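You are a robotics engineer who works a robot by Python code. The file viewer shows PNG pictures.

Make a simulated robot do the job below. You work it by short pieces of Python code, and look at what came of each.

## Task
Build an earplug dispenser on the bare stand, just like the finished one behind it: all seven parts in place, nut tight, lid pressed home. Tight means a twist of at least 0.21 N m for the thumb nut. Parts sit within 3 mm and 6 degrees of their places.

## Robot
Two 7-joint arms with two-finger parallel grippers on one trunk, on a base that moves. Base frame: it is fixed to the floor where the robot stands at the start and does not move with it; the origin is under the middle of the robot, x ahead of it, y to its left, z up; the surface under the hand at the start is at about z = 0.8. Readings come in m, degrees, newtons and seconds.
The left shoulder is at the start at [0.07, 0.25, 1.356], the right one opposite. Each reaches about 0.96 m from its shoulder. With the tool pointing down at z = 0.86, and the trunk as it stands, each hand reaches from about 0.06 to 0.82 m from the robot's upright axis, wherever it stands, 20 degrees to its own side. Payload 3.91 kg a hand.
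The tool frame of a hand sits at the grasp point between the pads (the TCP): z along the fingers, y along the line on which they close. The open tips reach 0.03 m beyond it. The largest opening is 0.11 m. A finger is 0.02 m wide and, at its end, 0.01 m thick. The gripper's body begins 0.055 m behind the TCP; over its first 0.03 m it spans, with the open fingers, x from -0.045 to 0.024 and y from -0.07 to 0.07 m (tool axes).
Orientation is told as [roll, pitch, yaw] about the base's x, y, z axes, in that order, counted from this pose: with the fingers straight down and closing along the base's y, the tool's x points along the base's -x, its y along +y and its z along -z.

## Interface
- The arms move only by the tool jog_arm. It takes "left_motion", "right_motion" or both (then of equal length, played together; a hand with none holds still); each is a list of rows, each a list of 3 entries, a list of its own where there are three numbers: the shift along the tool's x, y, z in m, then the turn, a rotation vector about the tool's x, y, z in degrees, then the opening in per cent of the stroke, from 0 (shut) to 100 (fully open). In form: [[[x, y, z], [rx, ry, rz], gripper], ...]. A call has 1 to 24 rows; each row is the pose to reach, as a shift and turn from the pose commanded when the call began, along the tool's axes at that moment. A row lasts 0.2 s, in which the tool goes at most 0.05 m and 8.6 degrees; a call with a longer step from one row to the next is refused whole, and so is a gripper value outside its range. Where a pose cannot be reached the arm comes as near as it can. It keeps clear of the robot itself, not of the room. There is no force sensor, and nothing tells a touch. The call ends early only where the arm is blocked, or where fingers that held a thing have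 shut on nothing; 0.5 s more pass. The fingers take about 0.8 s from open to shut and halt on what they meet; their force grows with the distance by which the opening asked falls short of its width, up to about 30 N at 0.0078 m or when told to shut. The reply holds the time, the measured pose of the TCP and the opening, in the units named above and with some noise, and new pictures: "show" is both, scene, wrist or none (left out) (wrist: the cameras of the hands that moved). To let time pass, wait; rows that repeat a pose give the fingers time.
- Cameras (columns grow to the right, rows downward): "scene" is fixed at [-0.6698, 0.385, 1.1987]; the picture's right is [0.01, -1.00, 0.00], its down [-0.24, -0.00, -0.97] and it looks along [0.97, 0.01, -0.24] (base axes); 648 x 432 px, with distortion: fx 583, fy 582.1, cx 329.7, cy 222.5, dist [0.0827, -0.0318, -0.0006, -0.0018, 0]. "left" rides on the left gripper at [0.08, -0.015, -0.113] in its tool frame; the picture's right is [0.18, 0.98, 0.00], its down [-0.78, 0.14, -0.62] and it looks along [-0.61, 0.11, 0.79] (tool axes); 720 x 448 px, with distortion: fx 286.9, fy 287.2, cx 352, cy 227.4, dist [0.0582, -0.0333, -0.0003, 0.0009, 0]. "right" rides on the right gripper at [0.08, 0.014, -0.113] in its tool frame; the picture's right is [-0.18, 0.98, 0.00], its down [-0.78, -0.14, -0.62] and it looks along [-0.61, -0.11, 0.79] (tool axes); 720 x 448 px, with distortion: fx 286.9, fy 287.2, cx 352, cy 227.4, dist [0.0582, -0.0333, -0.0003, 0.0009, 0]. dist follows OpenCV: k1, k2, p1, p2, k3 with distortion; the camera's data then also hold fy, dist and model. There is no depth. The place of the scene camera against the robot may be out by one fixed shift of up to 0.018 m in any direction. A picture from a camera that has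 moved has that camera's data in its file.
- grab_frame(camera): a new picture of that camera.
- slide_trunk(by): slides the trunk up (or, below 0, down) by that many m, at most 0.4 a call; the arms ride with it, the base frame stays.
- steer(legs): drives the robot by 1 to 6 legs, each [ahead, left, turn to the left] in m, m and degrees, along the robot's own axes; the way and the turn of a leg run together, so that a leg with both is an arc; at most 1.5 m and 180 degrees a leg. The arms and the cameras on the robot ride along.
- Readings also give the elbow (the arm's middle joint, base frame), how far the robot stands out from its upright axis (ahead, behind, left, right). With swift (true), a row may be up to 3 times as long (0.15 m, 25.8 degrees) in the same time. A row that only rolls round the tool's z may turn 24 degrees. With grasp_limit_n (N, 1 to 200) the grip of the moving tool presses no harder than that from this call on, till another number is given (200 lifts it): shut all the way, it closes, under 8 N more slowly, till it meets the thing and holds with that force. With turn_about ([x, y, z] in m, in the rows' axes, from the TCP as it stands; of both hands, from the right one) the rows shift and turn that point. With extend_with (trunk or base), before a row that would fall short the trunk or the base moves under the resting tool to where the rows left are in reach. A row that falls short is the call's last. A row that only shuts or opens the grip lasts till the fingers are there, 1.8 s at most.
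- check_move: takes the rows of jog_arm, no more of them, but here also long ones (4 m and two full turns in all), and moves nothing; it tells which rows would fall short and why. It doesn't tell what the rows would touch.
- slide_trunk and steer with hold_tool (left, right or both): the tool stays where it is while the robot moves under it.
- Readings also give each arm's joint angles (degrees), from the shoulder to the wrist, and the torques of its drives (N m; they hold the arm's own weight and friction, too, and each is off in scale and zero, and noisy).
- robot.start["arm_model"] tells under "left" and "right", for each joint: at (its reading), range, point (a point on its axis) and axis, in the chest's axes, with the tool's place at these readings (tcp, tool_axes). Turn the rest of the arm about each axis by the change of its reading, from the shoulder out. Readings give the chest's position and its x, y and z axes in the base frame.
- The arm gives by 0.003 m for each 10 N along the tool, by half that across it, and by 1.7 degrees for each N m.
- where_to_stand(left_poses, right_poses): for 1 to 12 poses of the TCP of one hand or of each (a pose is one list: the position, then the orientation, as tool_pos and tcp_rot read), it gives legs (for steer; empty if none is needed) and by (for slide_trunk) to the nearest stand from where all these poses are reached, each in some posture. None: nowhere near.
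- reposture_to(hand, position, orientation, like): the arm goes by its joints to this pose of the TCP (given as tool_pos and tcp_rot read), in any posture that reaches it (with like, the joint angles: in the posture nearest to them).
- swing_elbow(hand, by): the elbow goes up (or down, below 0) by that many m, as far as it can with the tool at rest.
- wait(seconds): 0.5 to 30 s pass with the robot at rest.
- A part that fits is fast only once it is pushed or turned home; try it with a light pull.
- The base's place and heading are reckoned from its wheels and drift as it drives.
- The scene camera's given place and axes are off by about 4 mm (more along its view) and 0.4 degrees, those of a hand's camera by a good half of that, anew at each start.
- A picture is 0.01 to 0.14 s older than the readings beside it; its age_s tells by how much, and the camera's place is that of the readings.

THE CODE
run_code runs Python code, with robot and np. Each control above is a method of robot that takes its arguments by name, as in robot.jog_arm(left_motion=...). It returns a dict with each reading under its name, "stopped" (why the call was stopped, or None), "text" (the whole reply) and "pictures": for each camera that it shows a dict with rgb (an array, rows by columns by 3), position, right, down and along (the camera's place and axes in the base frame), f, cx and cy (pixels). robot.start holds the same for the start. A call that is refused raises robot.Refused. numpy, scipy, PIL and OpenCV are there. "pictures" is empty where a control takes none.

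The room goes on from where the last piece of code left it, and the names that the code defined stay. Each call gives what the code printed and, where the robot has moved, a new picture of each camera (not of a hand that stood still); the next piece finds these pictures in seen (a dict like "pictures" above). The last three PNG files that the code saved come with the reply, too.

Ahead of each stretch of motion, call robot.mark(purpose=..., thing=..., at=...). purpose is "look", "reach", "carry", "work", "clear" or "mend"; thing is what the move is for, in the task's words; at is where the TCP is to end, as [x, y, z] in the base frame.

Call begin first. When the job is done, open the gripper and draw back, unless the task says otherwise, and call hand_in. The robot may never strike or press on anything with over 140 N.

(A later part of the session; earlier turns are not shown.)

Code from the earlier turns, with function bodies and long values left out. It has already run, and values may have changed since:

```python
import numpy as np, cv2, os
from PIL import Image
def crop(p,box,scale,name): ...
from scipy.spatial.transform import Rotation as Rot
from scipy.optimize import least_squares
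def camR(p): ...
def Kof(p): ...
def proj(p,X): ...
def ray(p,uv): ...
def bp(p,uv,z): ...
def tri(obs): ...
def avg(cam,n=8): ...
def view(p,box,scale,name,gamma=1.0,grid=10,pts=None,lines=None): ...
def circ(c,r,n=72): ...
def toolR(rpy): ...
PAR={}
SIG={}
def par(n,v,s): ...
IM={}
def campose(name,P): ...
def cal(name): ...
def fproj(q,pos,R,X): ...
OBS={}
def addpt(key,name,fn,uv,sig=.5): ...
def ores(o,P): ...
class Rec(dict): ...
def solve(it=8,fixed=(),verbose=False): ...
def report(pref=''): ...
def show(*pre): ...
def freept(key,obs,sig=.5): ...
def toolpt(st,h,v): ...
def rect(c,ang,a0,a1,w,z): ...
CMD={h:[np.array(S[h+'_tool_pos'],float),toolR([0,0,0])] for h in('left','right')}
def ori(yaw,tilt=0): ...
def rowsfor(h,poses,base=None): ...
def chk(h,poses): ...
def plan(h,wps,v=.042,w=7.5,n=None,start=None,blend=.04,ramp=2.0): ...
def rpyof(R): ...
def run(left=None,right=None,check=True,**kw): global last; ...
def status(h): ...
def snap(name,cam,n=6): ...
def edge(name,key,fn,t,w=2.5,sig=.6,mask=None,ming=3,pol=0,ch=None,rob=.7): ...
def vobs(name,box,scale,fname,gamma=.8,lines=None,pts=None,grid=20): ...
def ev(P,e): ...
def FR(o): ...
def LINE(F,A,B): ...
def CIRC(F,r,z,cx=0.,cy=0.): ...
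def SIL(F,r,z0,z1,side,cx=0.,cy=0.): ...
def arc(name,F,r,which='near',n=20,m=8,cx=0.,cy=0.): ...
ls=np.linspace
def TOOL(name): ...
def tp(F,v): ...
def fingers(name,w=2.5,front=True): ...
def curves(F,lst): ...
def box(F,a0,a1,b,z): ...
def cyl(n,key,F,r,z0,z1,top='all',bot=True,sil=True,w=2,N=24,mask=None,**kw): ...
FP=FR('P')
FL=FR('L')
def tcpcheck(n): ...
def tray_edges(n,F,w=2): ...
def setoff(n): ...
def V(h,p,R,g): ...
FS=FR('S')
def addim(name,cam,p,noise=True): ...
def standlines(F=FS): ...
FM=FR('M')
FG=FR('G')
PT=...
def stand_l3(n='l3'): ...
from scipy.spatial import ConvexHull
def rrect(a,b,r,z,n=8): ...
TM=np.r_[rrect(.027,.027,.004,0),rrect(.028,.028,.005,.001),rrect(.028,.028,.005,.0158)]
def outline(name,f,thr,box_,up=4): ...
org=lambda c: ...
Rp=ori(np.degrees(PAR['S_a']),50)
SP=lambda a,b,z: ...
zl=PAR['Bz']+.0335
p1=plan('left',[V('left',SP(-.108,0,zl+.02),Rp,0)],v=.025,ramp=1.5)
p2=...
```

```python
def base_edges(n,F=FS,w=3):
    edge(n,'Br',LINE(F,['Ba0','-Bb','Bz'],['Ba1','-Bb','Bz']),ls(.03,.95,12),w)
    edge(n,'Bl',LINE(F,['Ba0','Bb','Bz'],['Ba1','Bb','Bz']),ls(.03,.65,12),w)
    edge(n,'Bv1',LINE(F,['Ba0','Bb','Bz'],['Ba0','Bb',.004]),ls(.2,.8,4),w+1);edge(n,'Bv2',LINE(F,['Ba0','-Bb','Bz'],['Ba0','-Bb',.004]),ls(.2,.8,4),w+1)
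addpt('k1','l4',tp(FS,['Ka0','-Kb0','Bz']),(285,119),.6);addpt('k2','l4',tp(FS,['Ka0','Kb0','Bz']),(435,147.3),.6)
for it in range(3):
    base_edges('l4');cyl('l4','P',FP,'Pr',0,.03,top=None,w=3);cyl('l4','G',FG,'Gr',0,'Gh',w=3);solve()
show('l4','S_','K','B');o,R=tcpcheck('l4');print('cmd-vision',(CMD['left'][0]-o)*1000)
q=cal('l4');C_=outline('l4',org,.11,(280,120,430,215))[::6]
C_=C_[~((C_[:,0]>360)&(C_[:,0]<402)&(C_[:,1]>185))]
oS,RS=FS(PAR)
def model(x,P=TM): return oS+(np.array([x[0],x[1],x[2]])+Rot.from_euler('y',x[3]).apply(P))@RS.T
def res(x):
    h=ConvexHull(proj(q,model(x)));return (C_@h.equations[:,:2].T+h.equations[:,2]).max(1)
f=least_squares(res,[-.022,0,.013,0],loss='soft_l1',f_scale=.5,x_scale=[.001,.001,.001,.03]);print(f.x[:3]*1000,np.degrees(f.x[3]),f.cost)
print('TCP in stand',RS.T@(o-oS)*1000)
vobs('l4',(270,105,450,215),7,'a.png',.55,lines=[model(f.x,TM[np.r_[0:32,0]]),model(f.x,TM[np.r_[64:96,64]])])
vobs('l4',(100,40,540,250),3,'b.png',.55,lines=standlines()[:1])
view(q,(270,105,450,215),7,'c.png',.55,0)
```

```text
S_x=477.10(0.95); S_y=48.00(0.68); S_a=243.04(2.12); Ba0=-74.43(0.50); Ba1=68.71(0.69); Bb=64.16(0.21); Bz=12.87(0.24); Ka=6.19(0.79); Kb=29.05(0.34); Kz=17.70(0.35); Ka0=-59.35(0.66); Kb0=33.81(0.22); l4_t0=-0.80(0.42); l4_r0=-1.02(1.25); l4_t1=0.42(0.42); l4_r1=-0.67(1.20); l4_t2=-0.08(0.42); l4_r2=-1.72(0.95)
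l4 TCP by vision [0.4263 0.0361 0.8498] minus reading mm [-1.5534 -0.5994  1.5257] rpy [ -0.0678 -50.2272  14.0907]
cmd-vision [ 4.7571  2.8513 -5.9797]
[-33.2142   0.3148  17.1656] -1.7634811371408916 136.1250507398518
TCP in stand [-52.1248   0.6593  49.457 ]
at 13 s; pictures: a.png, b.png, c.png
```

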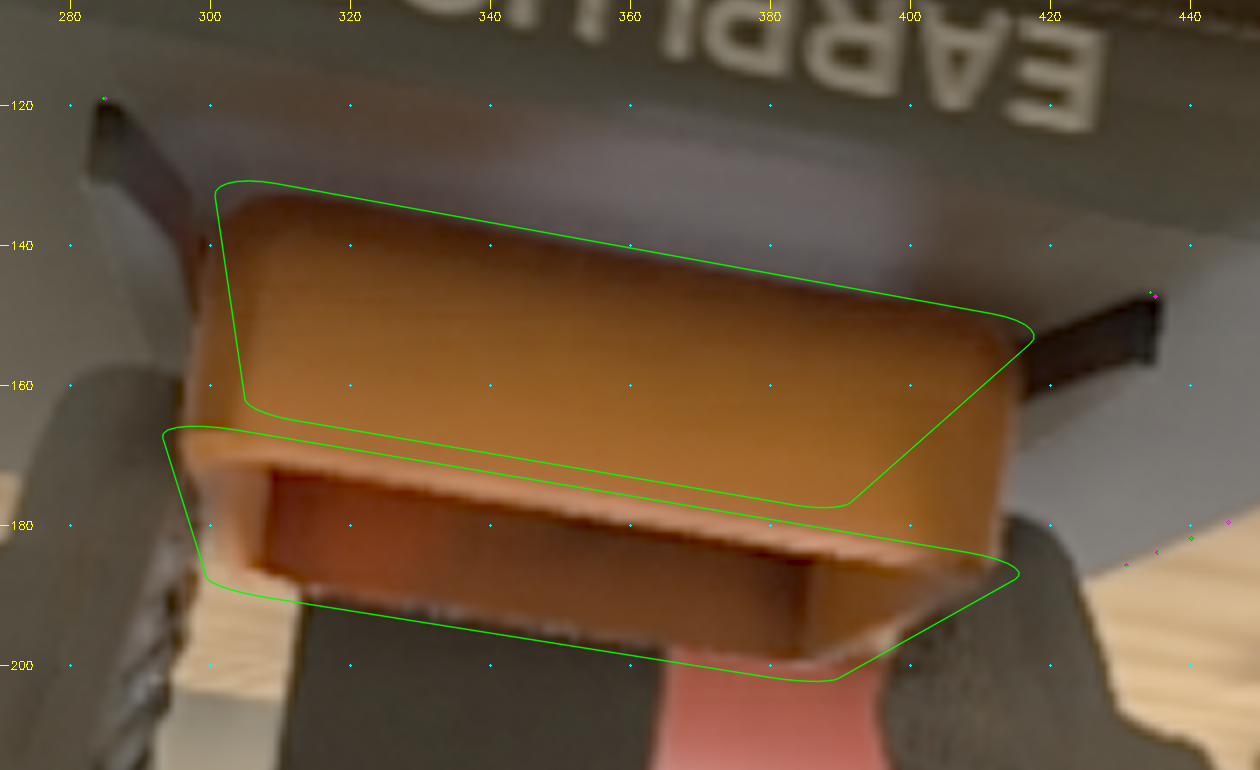

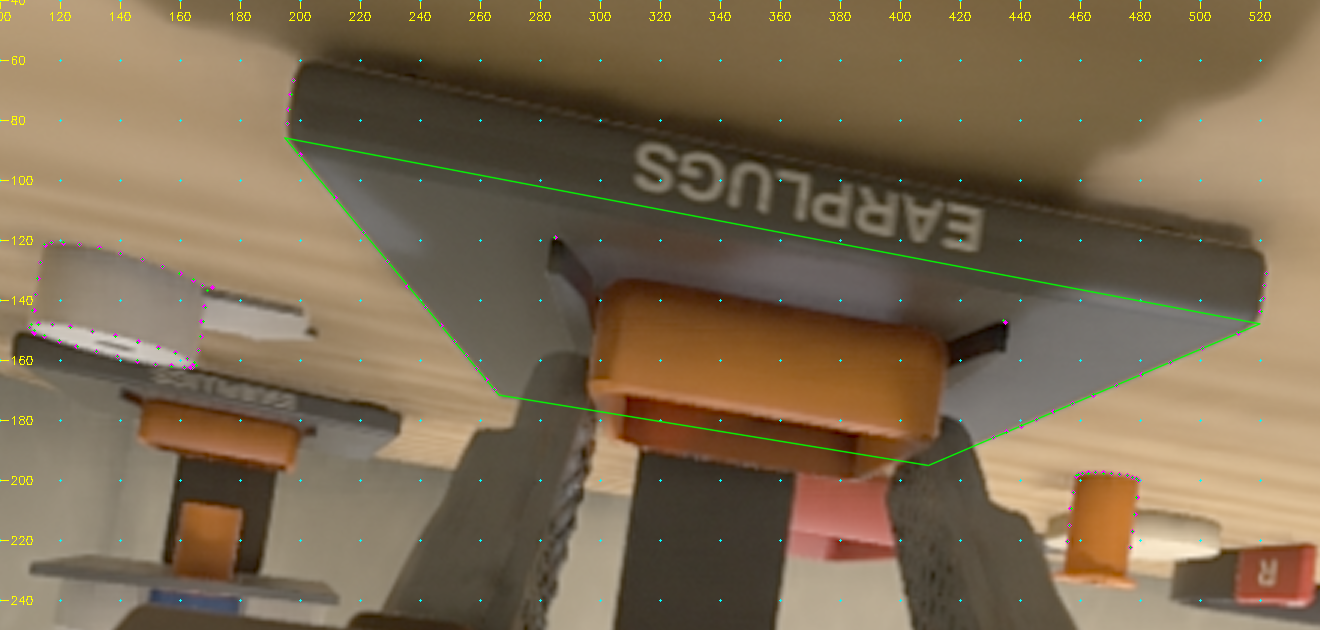

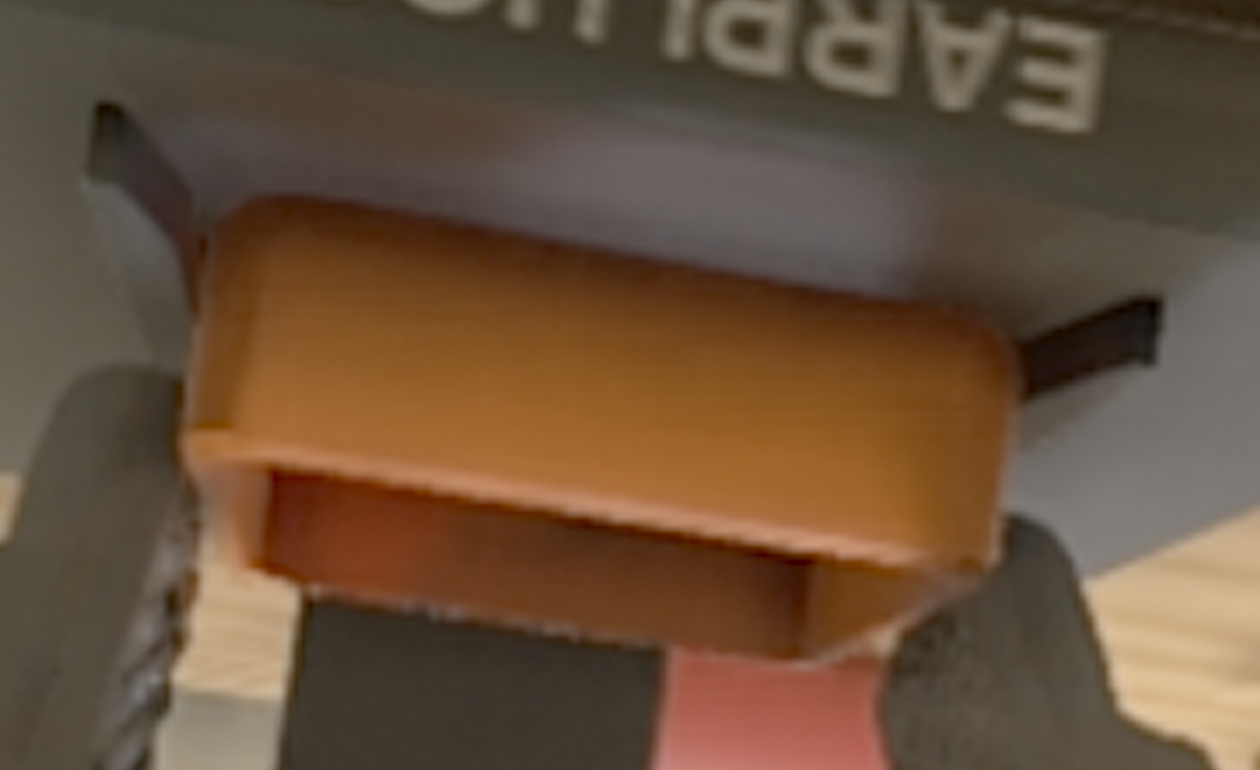

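```python
def SUB(F,o):
    def f(P):
        O,R=F(P);r=np.array([P[o+'_rx'],P[o+'_ry'],P[o+'_rz']])
        return O+R@np.array([P[o+'_x'],P[o+'_y'],P[o+'_z']]),R@cv2.Rodrigues(r)[0]
    return f
def subpar(o,t,st,r=(0,0,0),sr=(0,0,0)):
    for k,a,b in zip('xyz',t,st):par(f'{o}_{k}',a,b)
    for k,a,b in zip('xyz',r,sr):par(f'{o}_r{k}',a,b)
subpar('T4',(-.023,.0005,.0129),(.01,.003,.004),sr=(0,.05,.02));F4=SUB(FS,'T4')
for it in range(3):
    n='l4';F=F4
    edge(n,'Tfb',LINE(F,['-Ta','-Tb',0],['-Ta','Tb',0]),ls(.15,.85,10),3,sig=1.)
    edge(n,'Tft',LINE(F,['-Ta+Tw','-Tb','Th'],['-Ta+Tw','Tb','Th']),ls(.15,.85,10),3,pol=1)
    edge(n,'Tbt',LINE(F,['Ta-Tw','-Tb','Th'],['Ta-Tw','Tb','Th']),ls(.15,.85,10),2)
    for sg,sd in((1,-1),(-1,1)):edge(n,f'Tv{sg}',SIL(F,.005,0.002,'Th',sd,'-Ta+.005',f'{sg}*(Tb-.005)'),ls(.2,.9,6),3,ch=[.3,.6,.1])
    solve()
show('T','Ka','Bz')
vobs('l4',(270,105,450,215),7,'a.png',.55,lines=[box(F4,'-Ta','Ta','Tb',0),box(F4,'-Ta','Ta','Tb','Th')])
a=IM['s0']['rgbf'];b=IM['s4']['rgbf'];b=b*np.median(a[250:350,:400])/np.median(b[250:350,:400])
Image.fromarray(np.clip(128+2*(a-b),0,255).astype(np.uint8)).resize((1296,864)).save('b.png')
view(cal('l4'),(100,140,240,250),9,'c.png',.55,lines=[box(FM,'Ba0','Ba1','Bb','Bz'),box(FM,'Ka-0.056','Ka',.028,'Bz'),box(FM,'Ka-0.056','Ka',.028,'Bz+Th')])
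```

```text
T_x=235.60(1.12); T_y=621.59(0.76); T_a=368.44(6.88); Ta=27.56(0.29); Tb=28.00(0.15); Th=16.99(0.16); Tw=2.63(0.18); Bz=12.87(0.24); Ka=6.18(0.79); Ka0=-59.33(0.66); T4_x=-26.81(1.00); T4_y=0.60(0.32); T4_z=15.00(0.30); T4_rx=0.00(0.00); T4_ry=-16.40(4.11); T4_rz=3.42(15.17)
at 13 s; pictures: a.png, b.png, c.png
```

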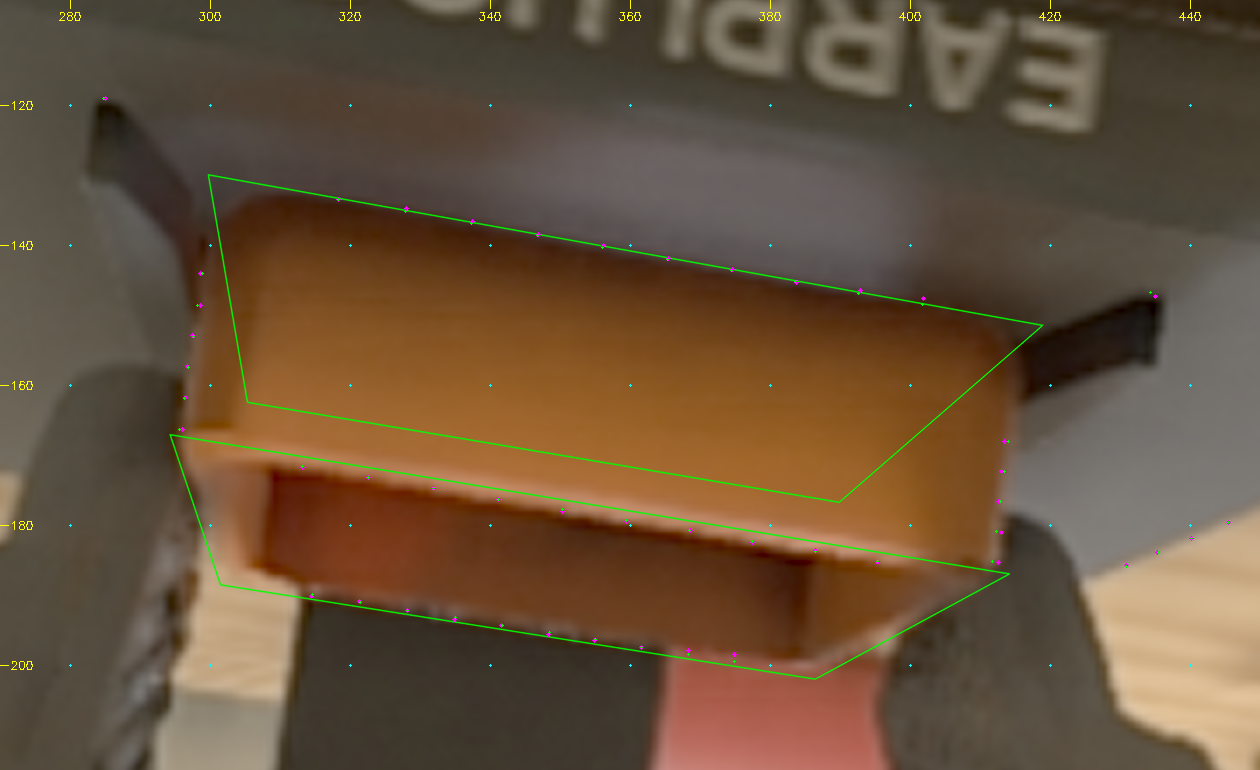

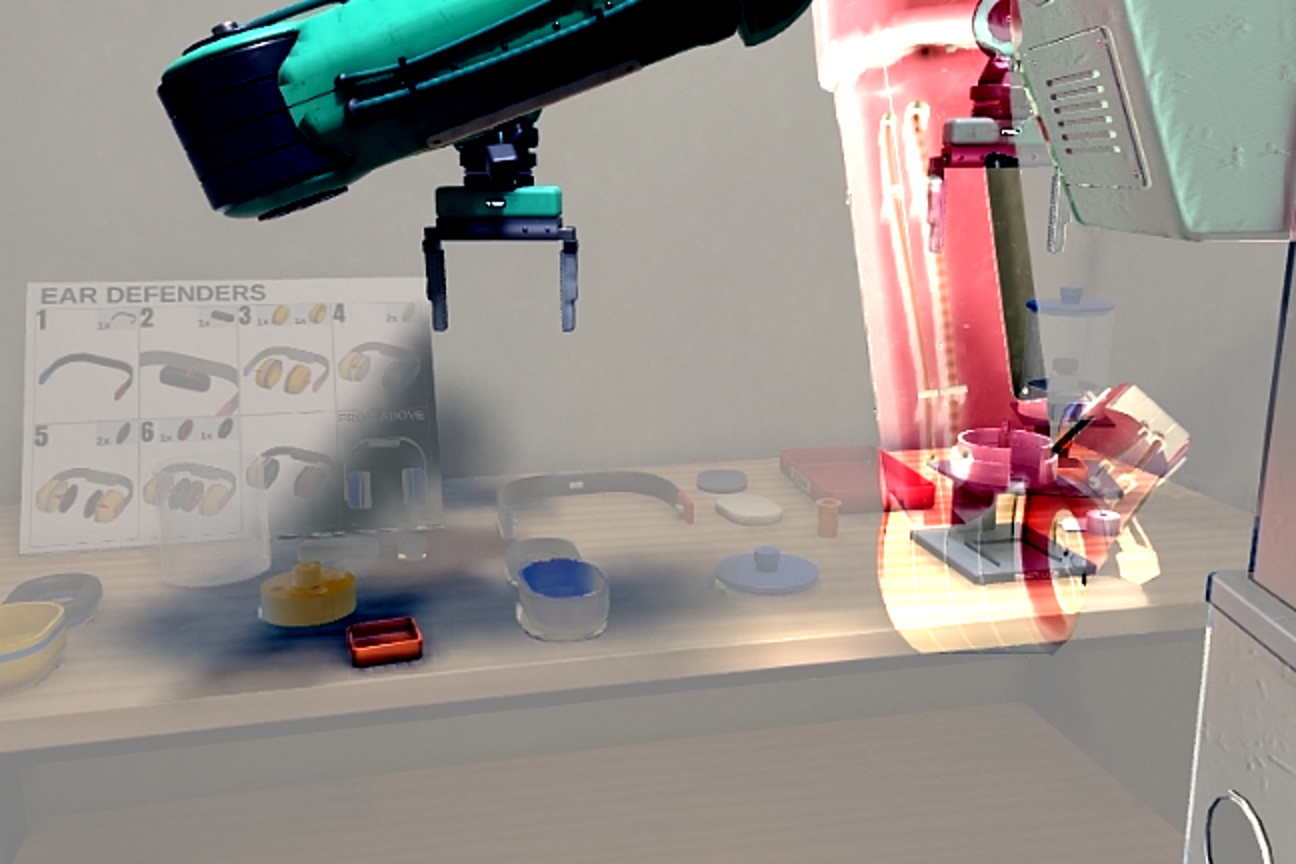

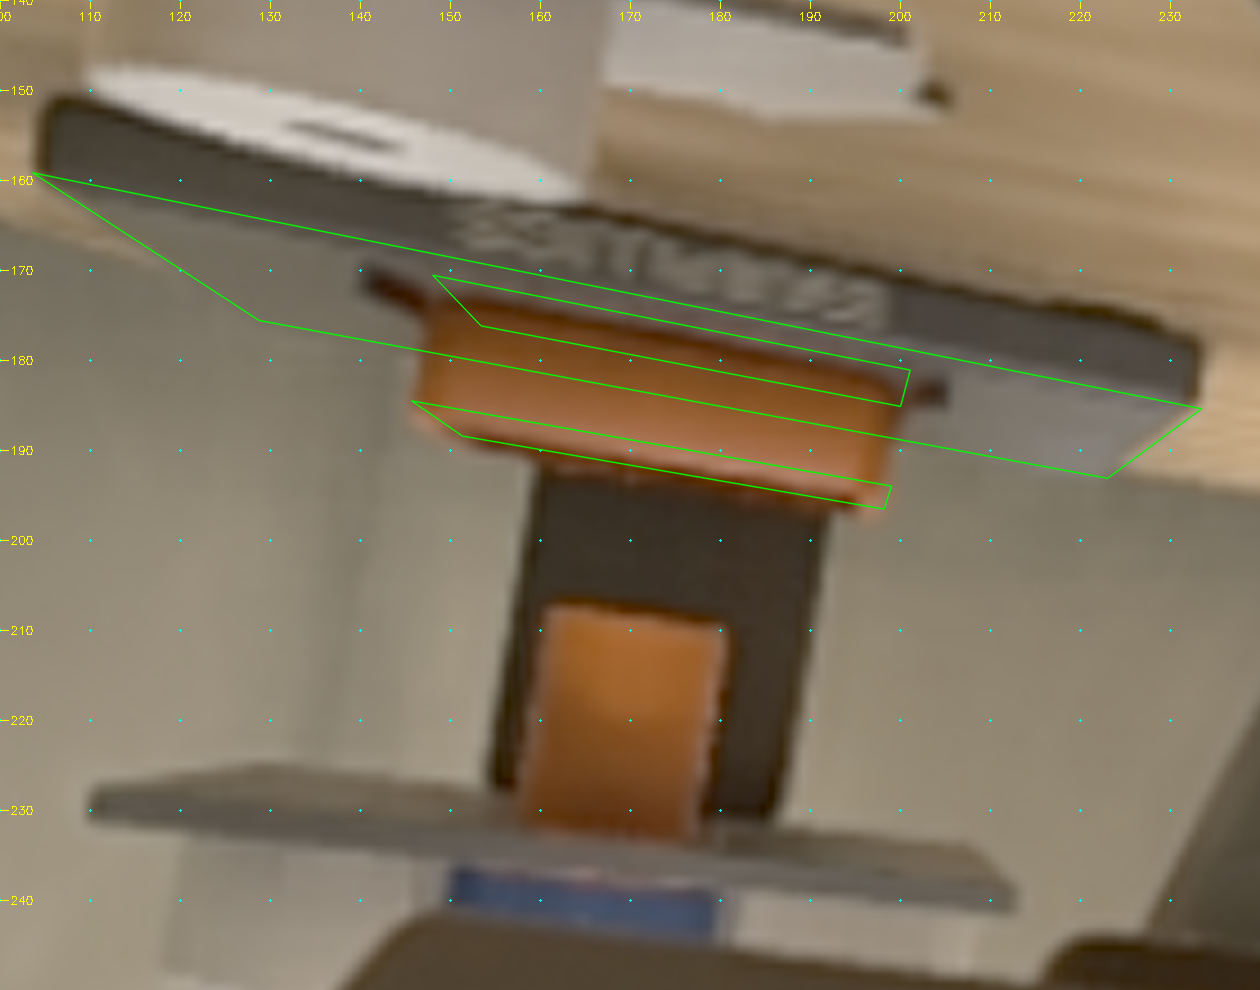

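```python
oS,RS=FS(PAR)
c=CMD['left'];t=c[0]+RS@np.array([.0062,-.0004,.0015])
robot.mark(purpose='work',thing='orange catch tray',at=t.tolist())
run(left=plan('left',[(t,c[1],0)],n=2))
snap('l5','left')
def tray5(n,F):
    edge(n,'Tfb',LINE(F,['-Ta','-Tb',0],['-Ta','Tb',0]),ls(.15,.85,10),3,sig=1.)
    edge(n,'Tft',LINE(F,['-Ta+Tw','-Tb','Th'],['-Ta+Tw','Tb','Th']),ls(.15,.85,10),3,pol=1)
    edge(n,'Tbt',LINE(F,['Ta-Tw','-Tb','Th'],['Ta-Tw','Tb','Th']),ls(.15,.85,10),2)
    for sg,sd in((1,-1),(-1,1)):edge(n,f'Tv{sg}',SIL(F,.005,0.002,'Th',sd,'-Ta+.005',f'{sg}*(Tb-.005)'),ls(.2,.9,6),3,ch=[.3,.6,.1])
subpar('T5',(-.021,.0003,.015),(.01,.003,.004),sr=(0,.05,.02));F5=SUB(FS,'T5')
for it in range(3):
    base_edges('l5');cyl('l5','P',FP,'Pr',0,.03,top=None,w=3);cyl('l5','G',FG,'Gr',0,'Gh',w=3);solve()
for it in range(3):tray5('l5',F5);solve()
show('l5','T4','T5');o,R=tcpcheck('l5');print('cmd-vision',(CMD['left'][0]-o)*1000,'TCP in stand',RS.T@(o-FS(PAR)[0])*1000);report('l5')
vobs('l5',(100,30,560,250),3,'a.png',.55,lines=standlines()[:1])
view(cal('l5'),(270,105,450,215),7,'b.png',.55,0)
```

```text
rows 2 t 14.3 stopped None
left pos [0.4319, 0.0368, 0.8506] err mm [-5.3 -3.3  5.3] rot [0.0, -49.7, 13.8] cmd [ -0.09 -49.98  14.03] gap 0.0547 
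   q [-15.9, -5.3, -34.6, 104.1, -52.0, -60.5, 55.0] tq [6.43, -5.29, -0.22, 9.94, -0.76, 0.89, -0.17]
l5 mount by reading [  81.4722  -13.8144 -112.7665] by cmd [  80.7651  -15.3142 -121.1098]
T4_x=-26.55(0.99); T4_y=0.61(0.32); T4_z=14.90(0.28); T4_rx=0.00(0.00); T4_ry=-16.23(4.09); T4_rz=4.33(15.04); l5_t0=-0.58(0.36); l5_r0=-0.50(1.17); l5_t1=0.42(0.36); l5_r1=-0.37(1.07); l5_t2=-0.82(0.35); l5_r2=-2.25(0.88); T5_x=-24.04(0.99); T5_y=0.72(0.31); T5_z=15.08(0.29); T5_rx=0.00(0.00); T5_ry=-8.38(4.10); T5_rz=-0.40(15.01)
l5 TCP by vision [0.4295 0.037  0.8502] minus reading mm [-2.4461  0.2097 -0.3688] rpy [  0.1041 -49.7748  13.7293]
cmd-vision [ 7.7637  3.0464 -4.8853] TCP in stand [-49.2502   0.8057  49.8624]
('l5', 'Br') 12 mean -0.07 rms 0.09
('l5', 'Bl') 12 mean -0.09 rms 0.15
('l5', 'Bv1') 4 mean -0.16 rms 0.18
('l5', 'Pb') 12 mean 0.00 rms 0.09
('l5', 'Ps-1') 4 mean -0.11 rms 0.20
('l5', 'Ps1') 4 mean 0.10 rms 0.16
('l5', 'Gt') 24 mean 0.01 rms 0.65
('l5', 'Gb') 12 mean 0.11 rms 0.42
('l5', 'Gs-1') 4 mean 0.01 rms 0.61
('l5', 'Gs1') 4 mean -0.27 rms 0.42
('l5', 'Bv2') 4 mean -0.00 rms 0.12
('l5', 'Tfb') 10 mean -0.02 rms 0.37
('l5', 'Tft') 10 mean 0.03 rms 0.12
('l5', 'Tbt') 10 mean -0.10 rms 0.40
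('l5', 'Tv1') 5 mean -0.18 rms 0.65
('l5', 'Tv-1') 6 mean -0.02 rms 0.22
at 14 s; pictures: scene, a.png, b.png
```

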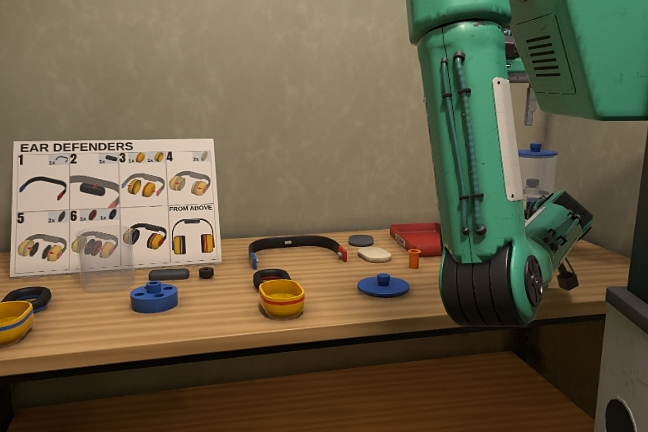

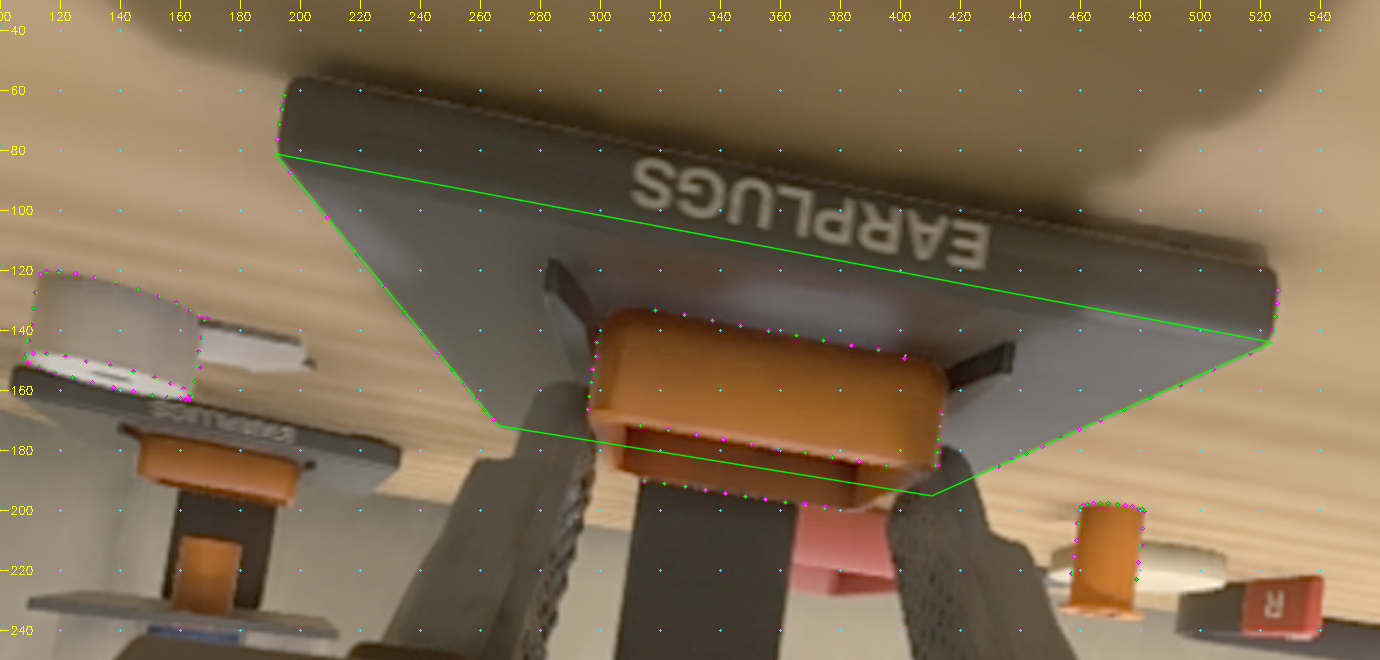

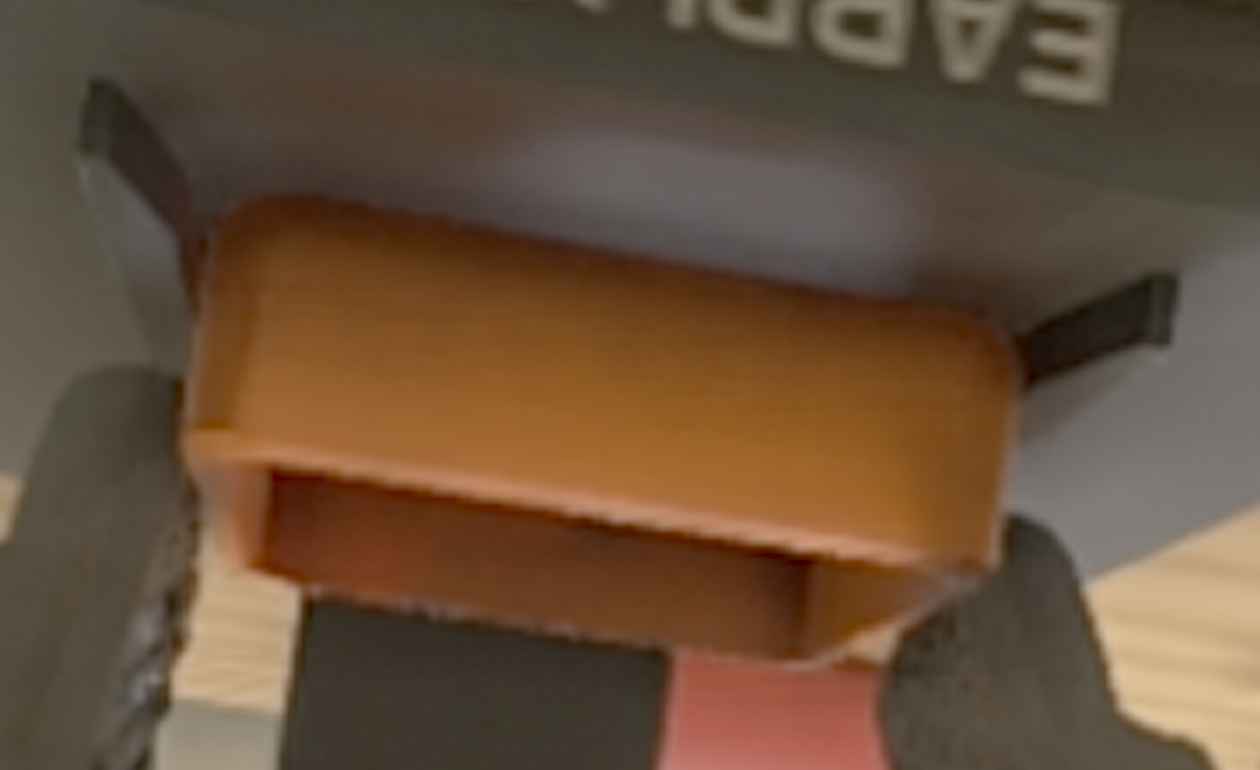

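```python
setoff('l3')
c=CMD['left']
back=SP(-.12,0,.085)
robot.mark(purpose='clear',thing='orange catch tray',at=back.tolist())
o1=(c[0],c[1],62)
pl=[o1]+plan('left',[V('left',back,Rp,62)],v=.025,start=o1)
run(left=pl)
snap('l6','left')
for it in range(3):
    base_edges('l6');cyl('l6','P',FP,'Pr',0,.03,top=None,w=3);cyl('l6','G',FG,'Gr',0,'Gh',w=3);solve()
show('l6');o,R=tcpcheck('l6');print('cmd-vision',(CMD['left'][0]-o)*1000)
vobs('l6',(240,40,490,280),5,'a.png',.6,lines=standlines()[:1]+[box(F5,'-Ta','Ta','Tb',0),box(F5,'-Ta','Ta','Tb','Th')])
```

```text
offset cmd-vision mm [ 3.8615  3.4289 -2.8192] deg [-0.1055 -0.0377 -0.0092]
rows 7 t 16.9 stopped None
left pos [0.3643, 0.0215, 0.885] err mm [-0.5 -1.1  2.5] rot [-0.3, -50.1, 13.9] cmd [ -0.17 -50.01  14.09] gap 0.0678 
   q [-24.5, -4.9, -40.6, 112.6, -59.0, -63.9, 56.0] tq [-1.58, -5.45, -3.32, 9.86, -0.35, 0.51, -0.12]
l6 mount by reading [  80.351   -15.7034 -114.7257] by cmd [  79.196   -15.9357 -116.8571]
l6_t0=0.27(0.36); l6_r0=-1.66(1.23); l6_t1=0.51(0.39); l6_r1=-0.08(1.06); l6_t2=0.51(0.36); l6_r2=-1.40(0.96)
l6 TCP by vision [0.3624 0.0214 0.8864] minus reading mm [-1.8623 -0.1045  1.3709] rpy [  0.0537 -50.0232  13.7912]
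cmd-vision [ 2.4072  1.2102 -3.8212]
at 17 s; pictures: scene, left, a.png
```

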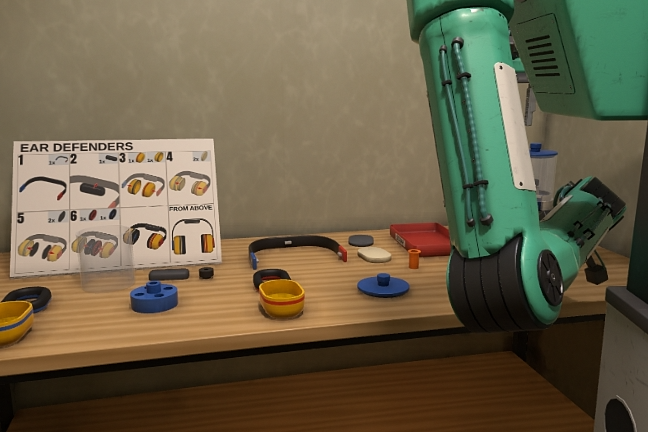

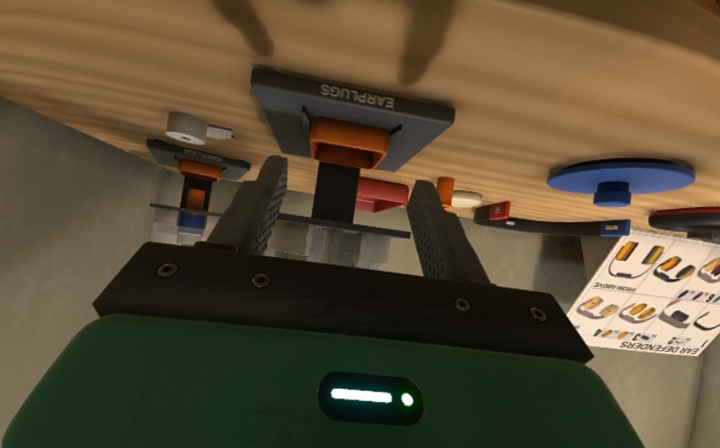

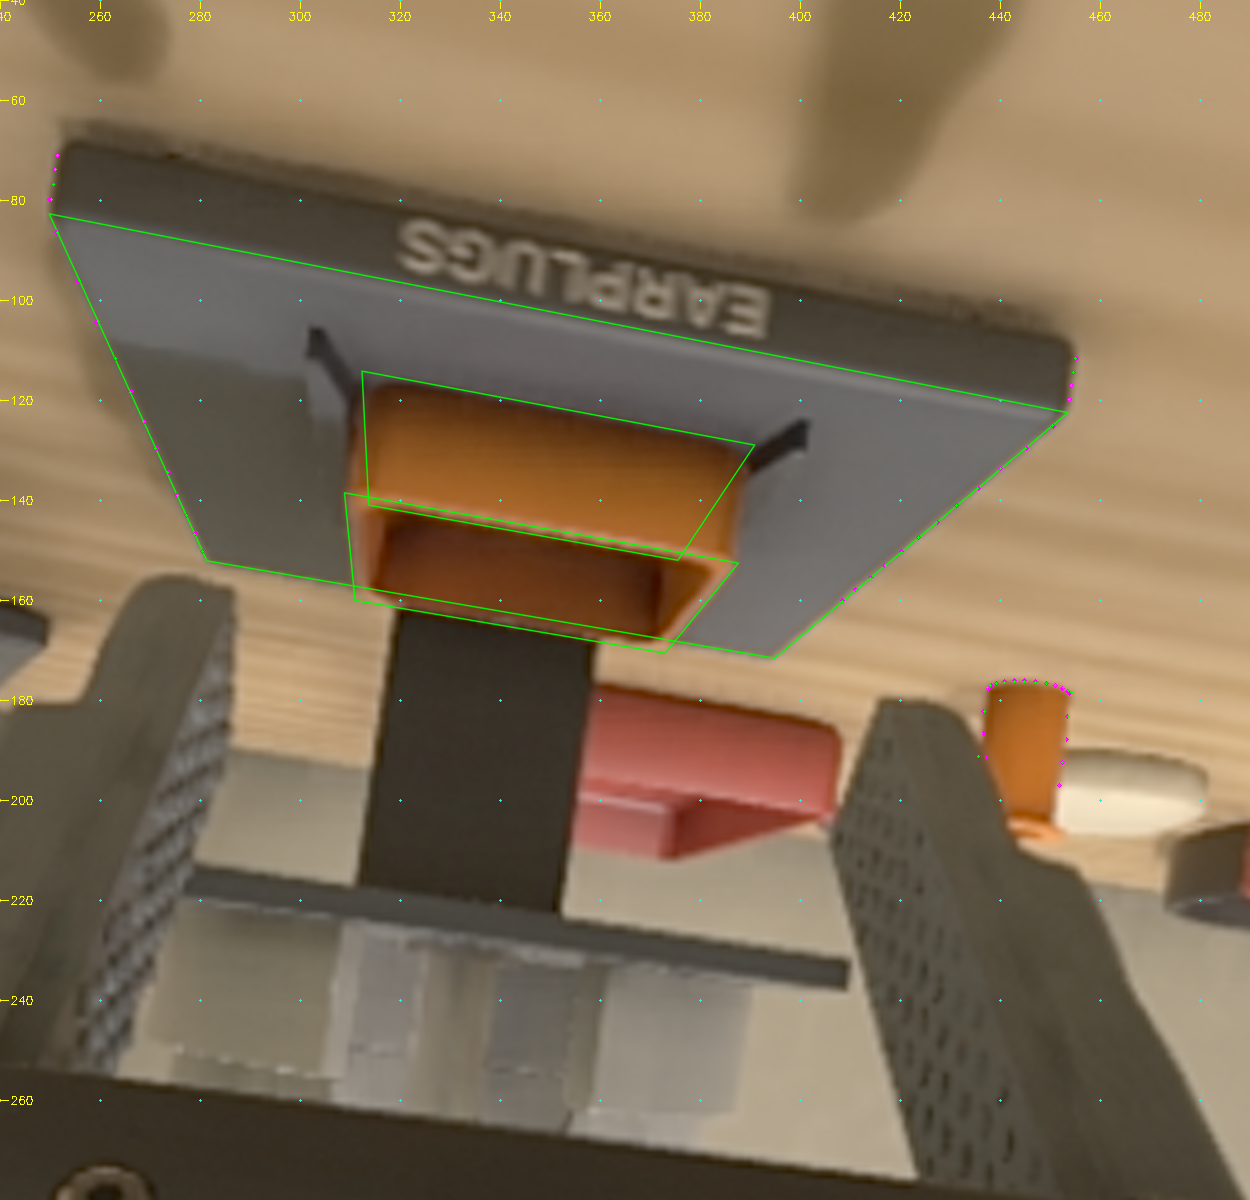

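```python
OBS.pop(('l6','Ps1'),None);OBS.pop(('l6','Ps-1'),None)
for it in range(2):
    tray5('l6',F5);fingers('l6');edge('l6','Df',LINE(FS,['Da0','-Db','Dz'],['Da0','Db','Dz']),ls(.2,.95,10),2);edge('l6','Dfb',LINE(FS,['Da0','-Db','Dz-Dt'],['Da0','Db','Dz-Dt']),ls(.65,.95,6),2);addpt('dc','l6',tp(FS,['Da0','Db','Dz']),(409.6,238),.5);solve()
show('T5','D','S_','K')
r=cal('r0');X=bp(r,[(290,112.3),(283,128.3),(283.7,94.5),(268,131.7)],.803);g=FG(PAR)[0];print(X-g,np.degrees(np.arctan2(*((X[0]+X[1])/2-g)[[1,0]])))
sa=np.degrees(PAR['S_a'])
seq=[(SP(-.1,.135,.16),ori(sa,30)),([.549,.212,.93],ori(sa)),([.549,.212,.86],ori(sa)),([.549,.212,1.03],ori(sa)),(SP(-.02,0,1.03-.8),ori(sa)),(SP(-.02,0,.12),ori(sa)),(SP(-.02,0,.22),ori(sa)),([.33,.713,.95],ori(sa)),([.33,.713,.858],ori(sa)),([.33,.713,1.0],ori(sa)),(SP(0,0,.22),ori(sa)),([.567,-.09,1.0],ori(-35)),([.567,-.09,.837],ori(-35)),([.567,-.09,1.0],ori(-35)),(SP(0,0,.2),ori(104)),(SP(0,0,.15),ori(104))]
rr=[([.42,-.38,1.1],ori(0),100)]*len(seq)
print(robot.check_move(left_motion=rowsfor('left',[(p,R,50) for p,R in seq]),right_motion=rowsfor('right',rr))['text'])
```

```text
S_x=477.51(0.92); S_y=48.03(0.67); S_a=243.31(1.80); Da0=-52.81(1.34); Da1=63.66(0.28); Db=52.66(0.34); Dz=89.93(0.25); Dt=4.57(0.21); Ka=6.44(0.75); Kb=29.07(0.34); Kz=17.64(0.33); Ka0=-59.12(0.63); Kb0=33.85(0.21); T5_x=-24.10(0.91); T5_y=0.76(0.27); T5_z=15.13(0.28); T5_rx=0.00(0.00); T5_ry=-10.52(3.84); T5_rz=2.62(12.88)
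[[ 0.0196  0.0411  0.0027]
 [ 0.0404  0.0231  0.0027]
 [-0.0053  0.0399  0.0027]
 [ 0.0414 -0.0015  0.0027]] 46.90730489712463
every row is in reach
at 17 s; pictures: scene
```

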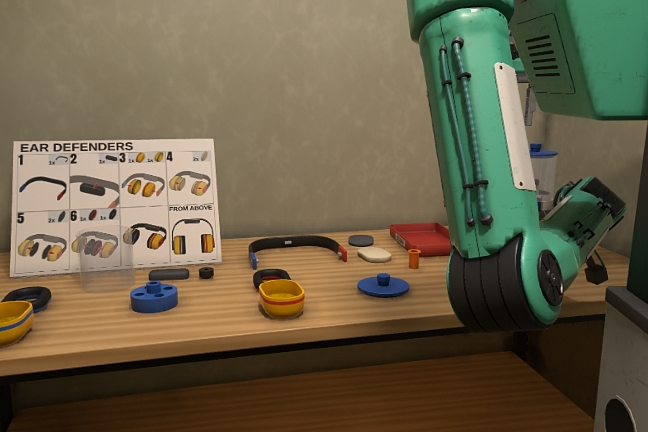

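```python
oS,RS=FS(PAR)
toS=lambda X:(np.atleast_2d(X)-FS(PAR)[0])@FS(PAR)[1]
r=cal('r0');print('table right edge',toS(bp(r,[(38,21),(120,115),(212,217)],.8)),'back edge',toS(bp(r,[(330,268),(560,212),(715,169)],.8)))
L=[np.array([SP(a,b,z) for z in ls(0,.5,10)]) for a,b in[(.37,-.31),(.4,-.34),(.45,-.38)]]
view(cal('l3'),(0,40,260,330),4,'a.png',.6,20,lines=L);view(cal('s0'),(480,60,648,432),3.3,'b.png',.6,20,lines=L);view(cal('r0'),(0,0,720,448),1.8,'c.png',.5,0)
print(toS([[0,0,.8],last['right_elbow'],last['right_tool_pos'],[.07,-.25,1.35]]),last['stands out'])
```

```text
table right edge [[-0.1457 -0.354  -0.0003]
 [-0.0147 -0.3549 -0.0003]
 [ 0.189  -0.3599 -0.0003]] back edge [[ 0.4066 -0.2181 -0.0003]
 [ 0.4484  0.243  -0.0003]
 [ 0.4608  0.488  -0.0003]]
[[-0.475   0.0684 -0.0003]
 [-0.1235 -0.2952  0.3784]
 [ 0.0752 -0.0182  0.3362]
 [-0.4673 -0.1911  0.5497]] [0.605, 0.29, 0.314, 0.34]
at 17 s; pictures: a.png, b.png, c.png
```

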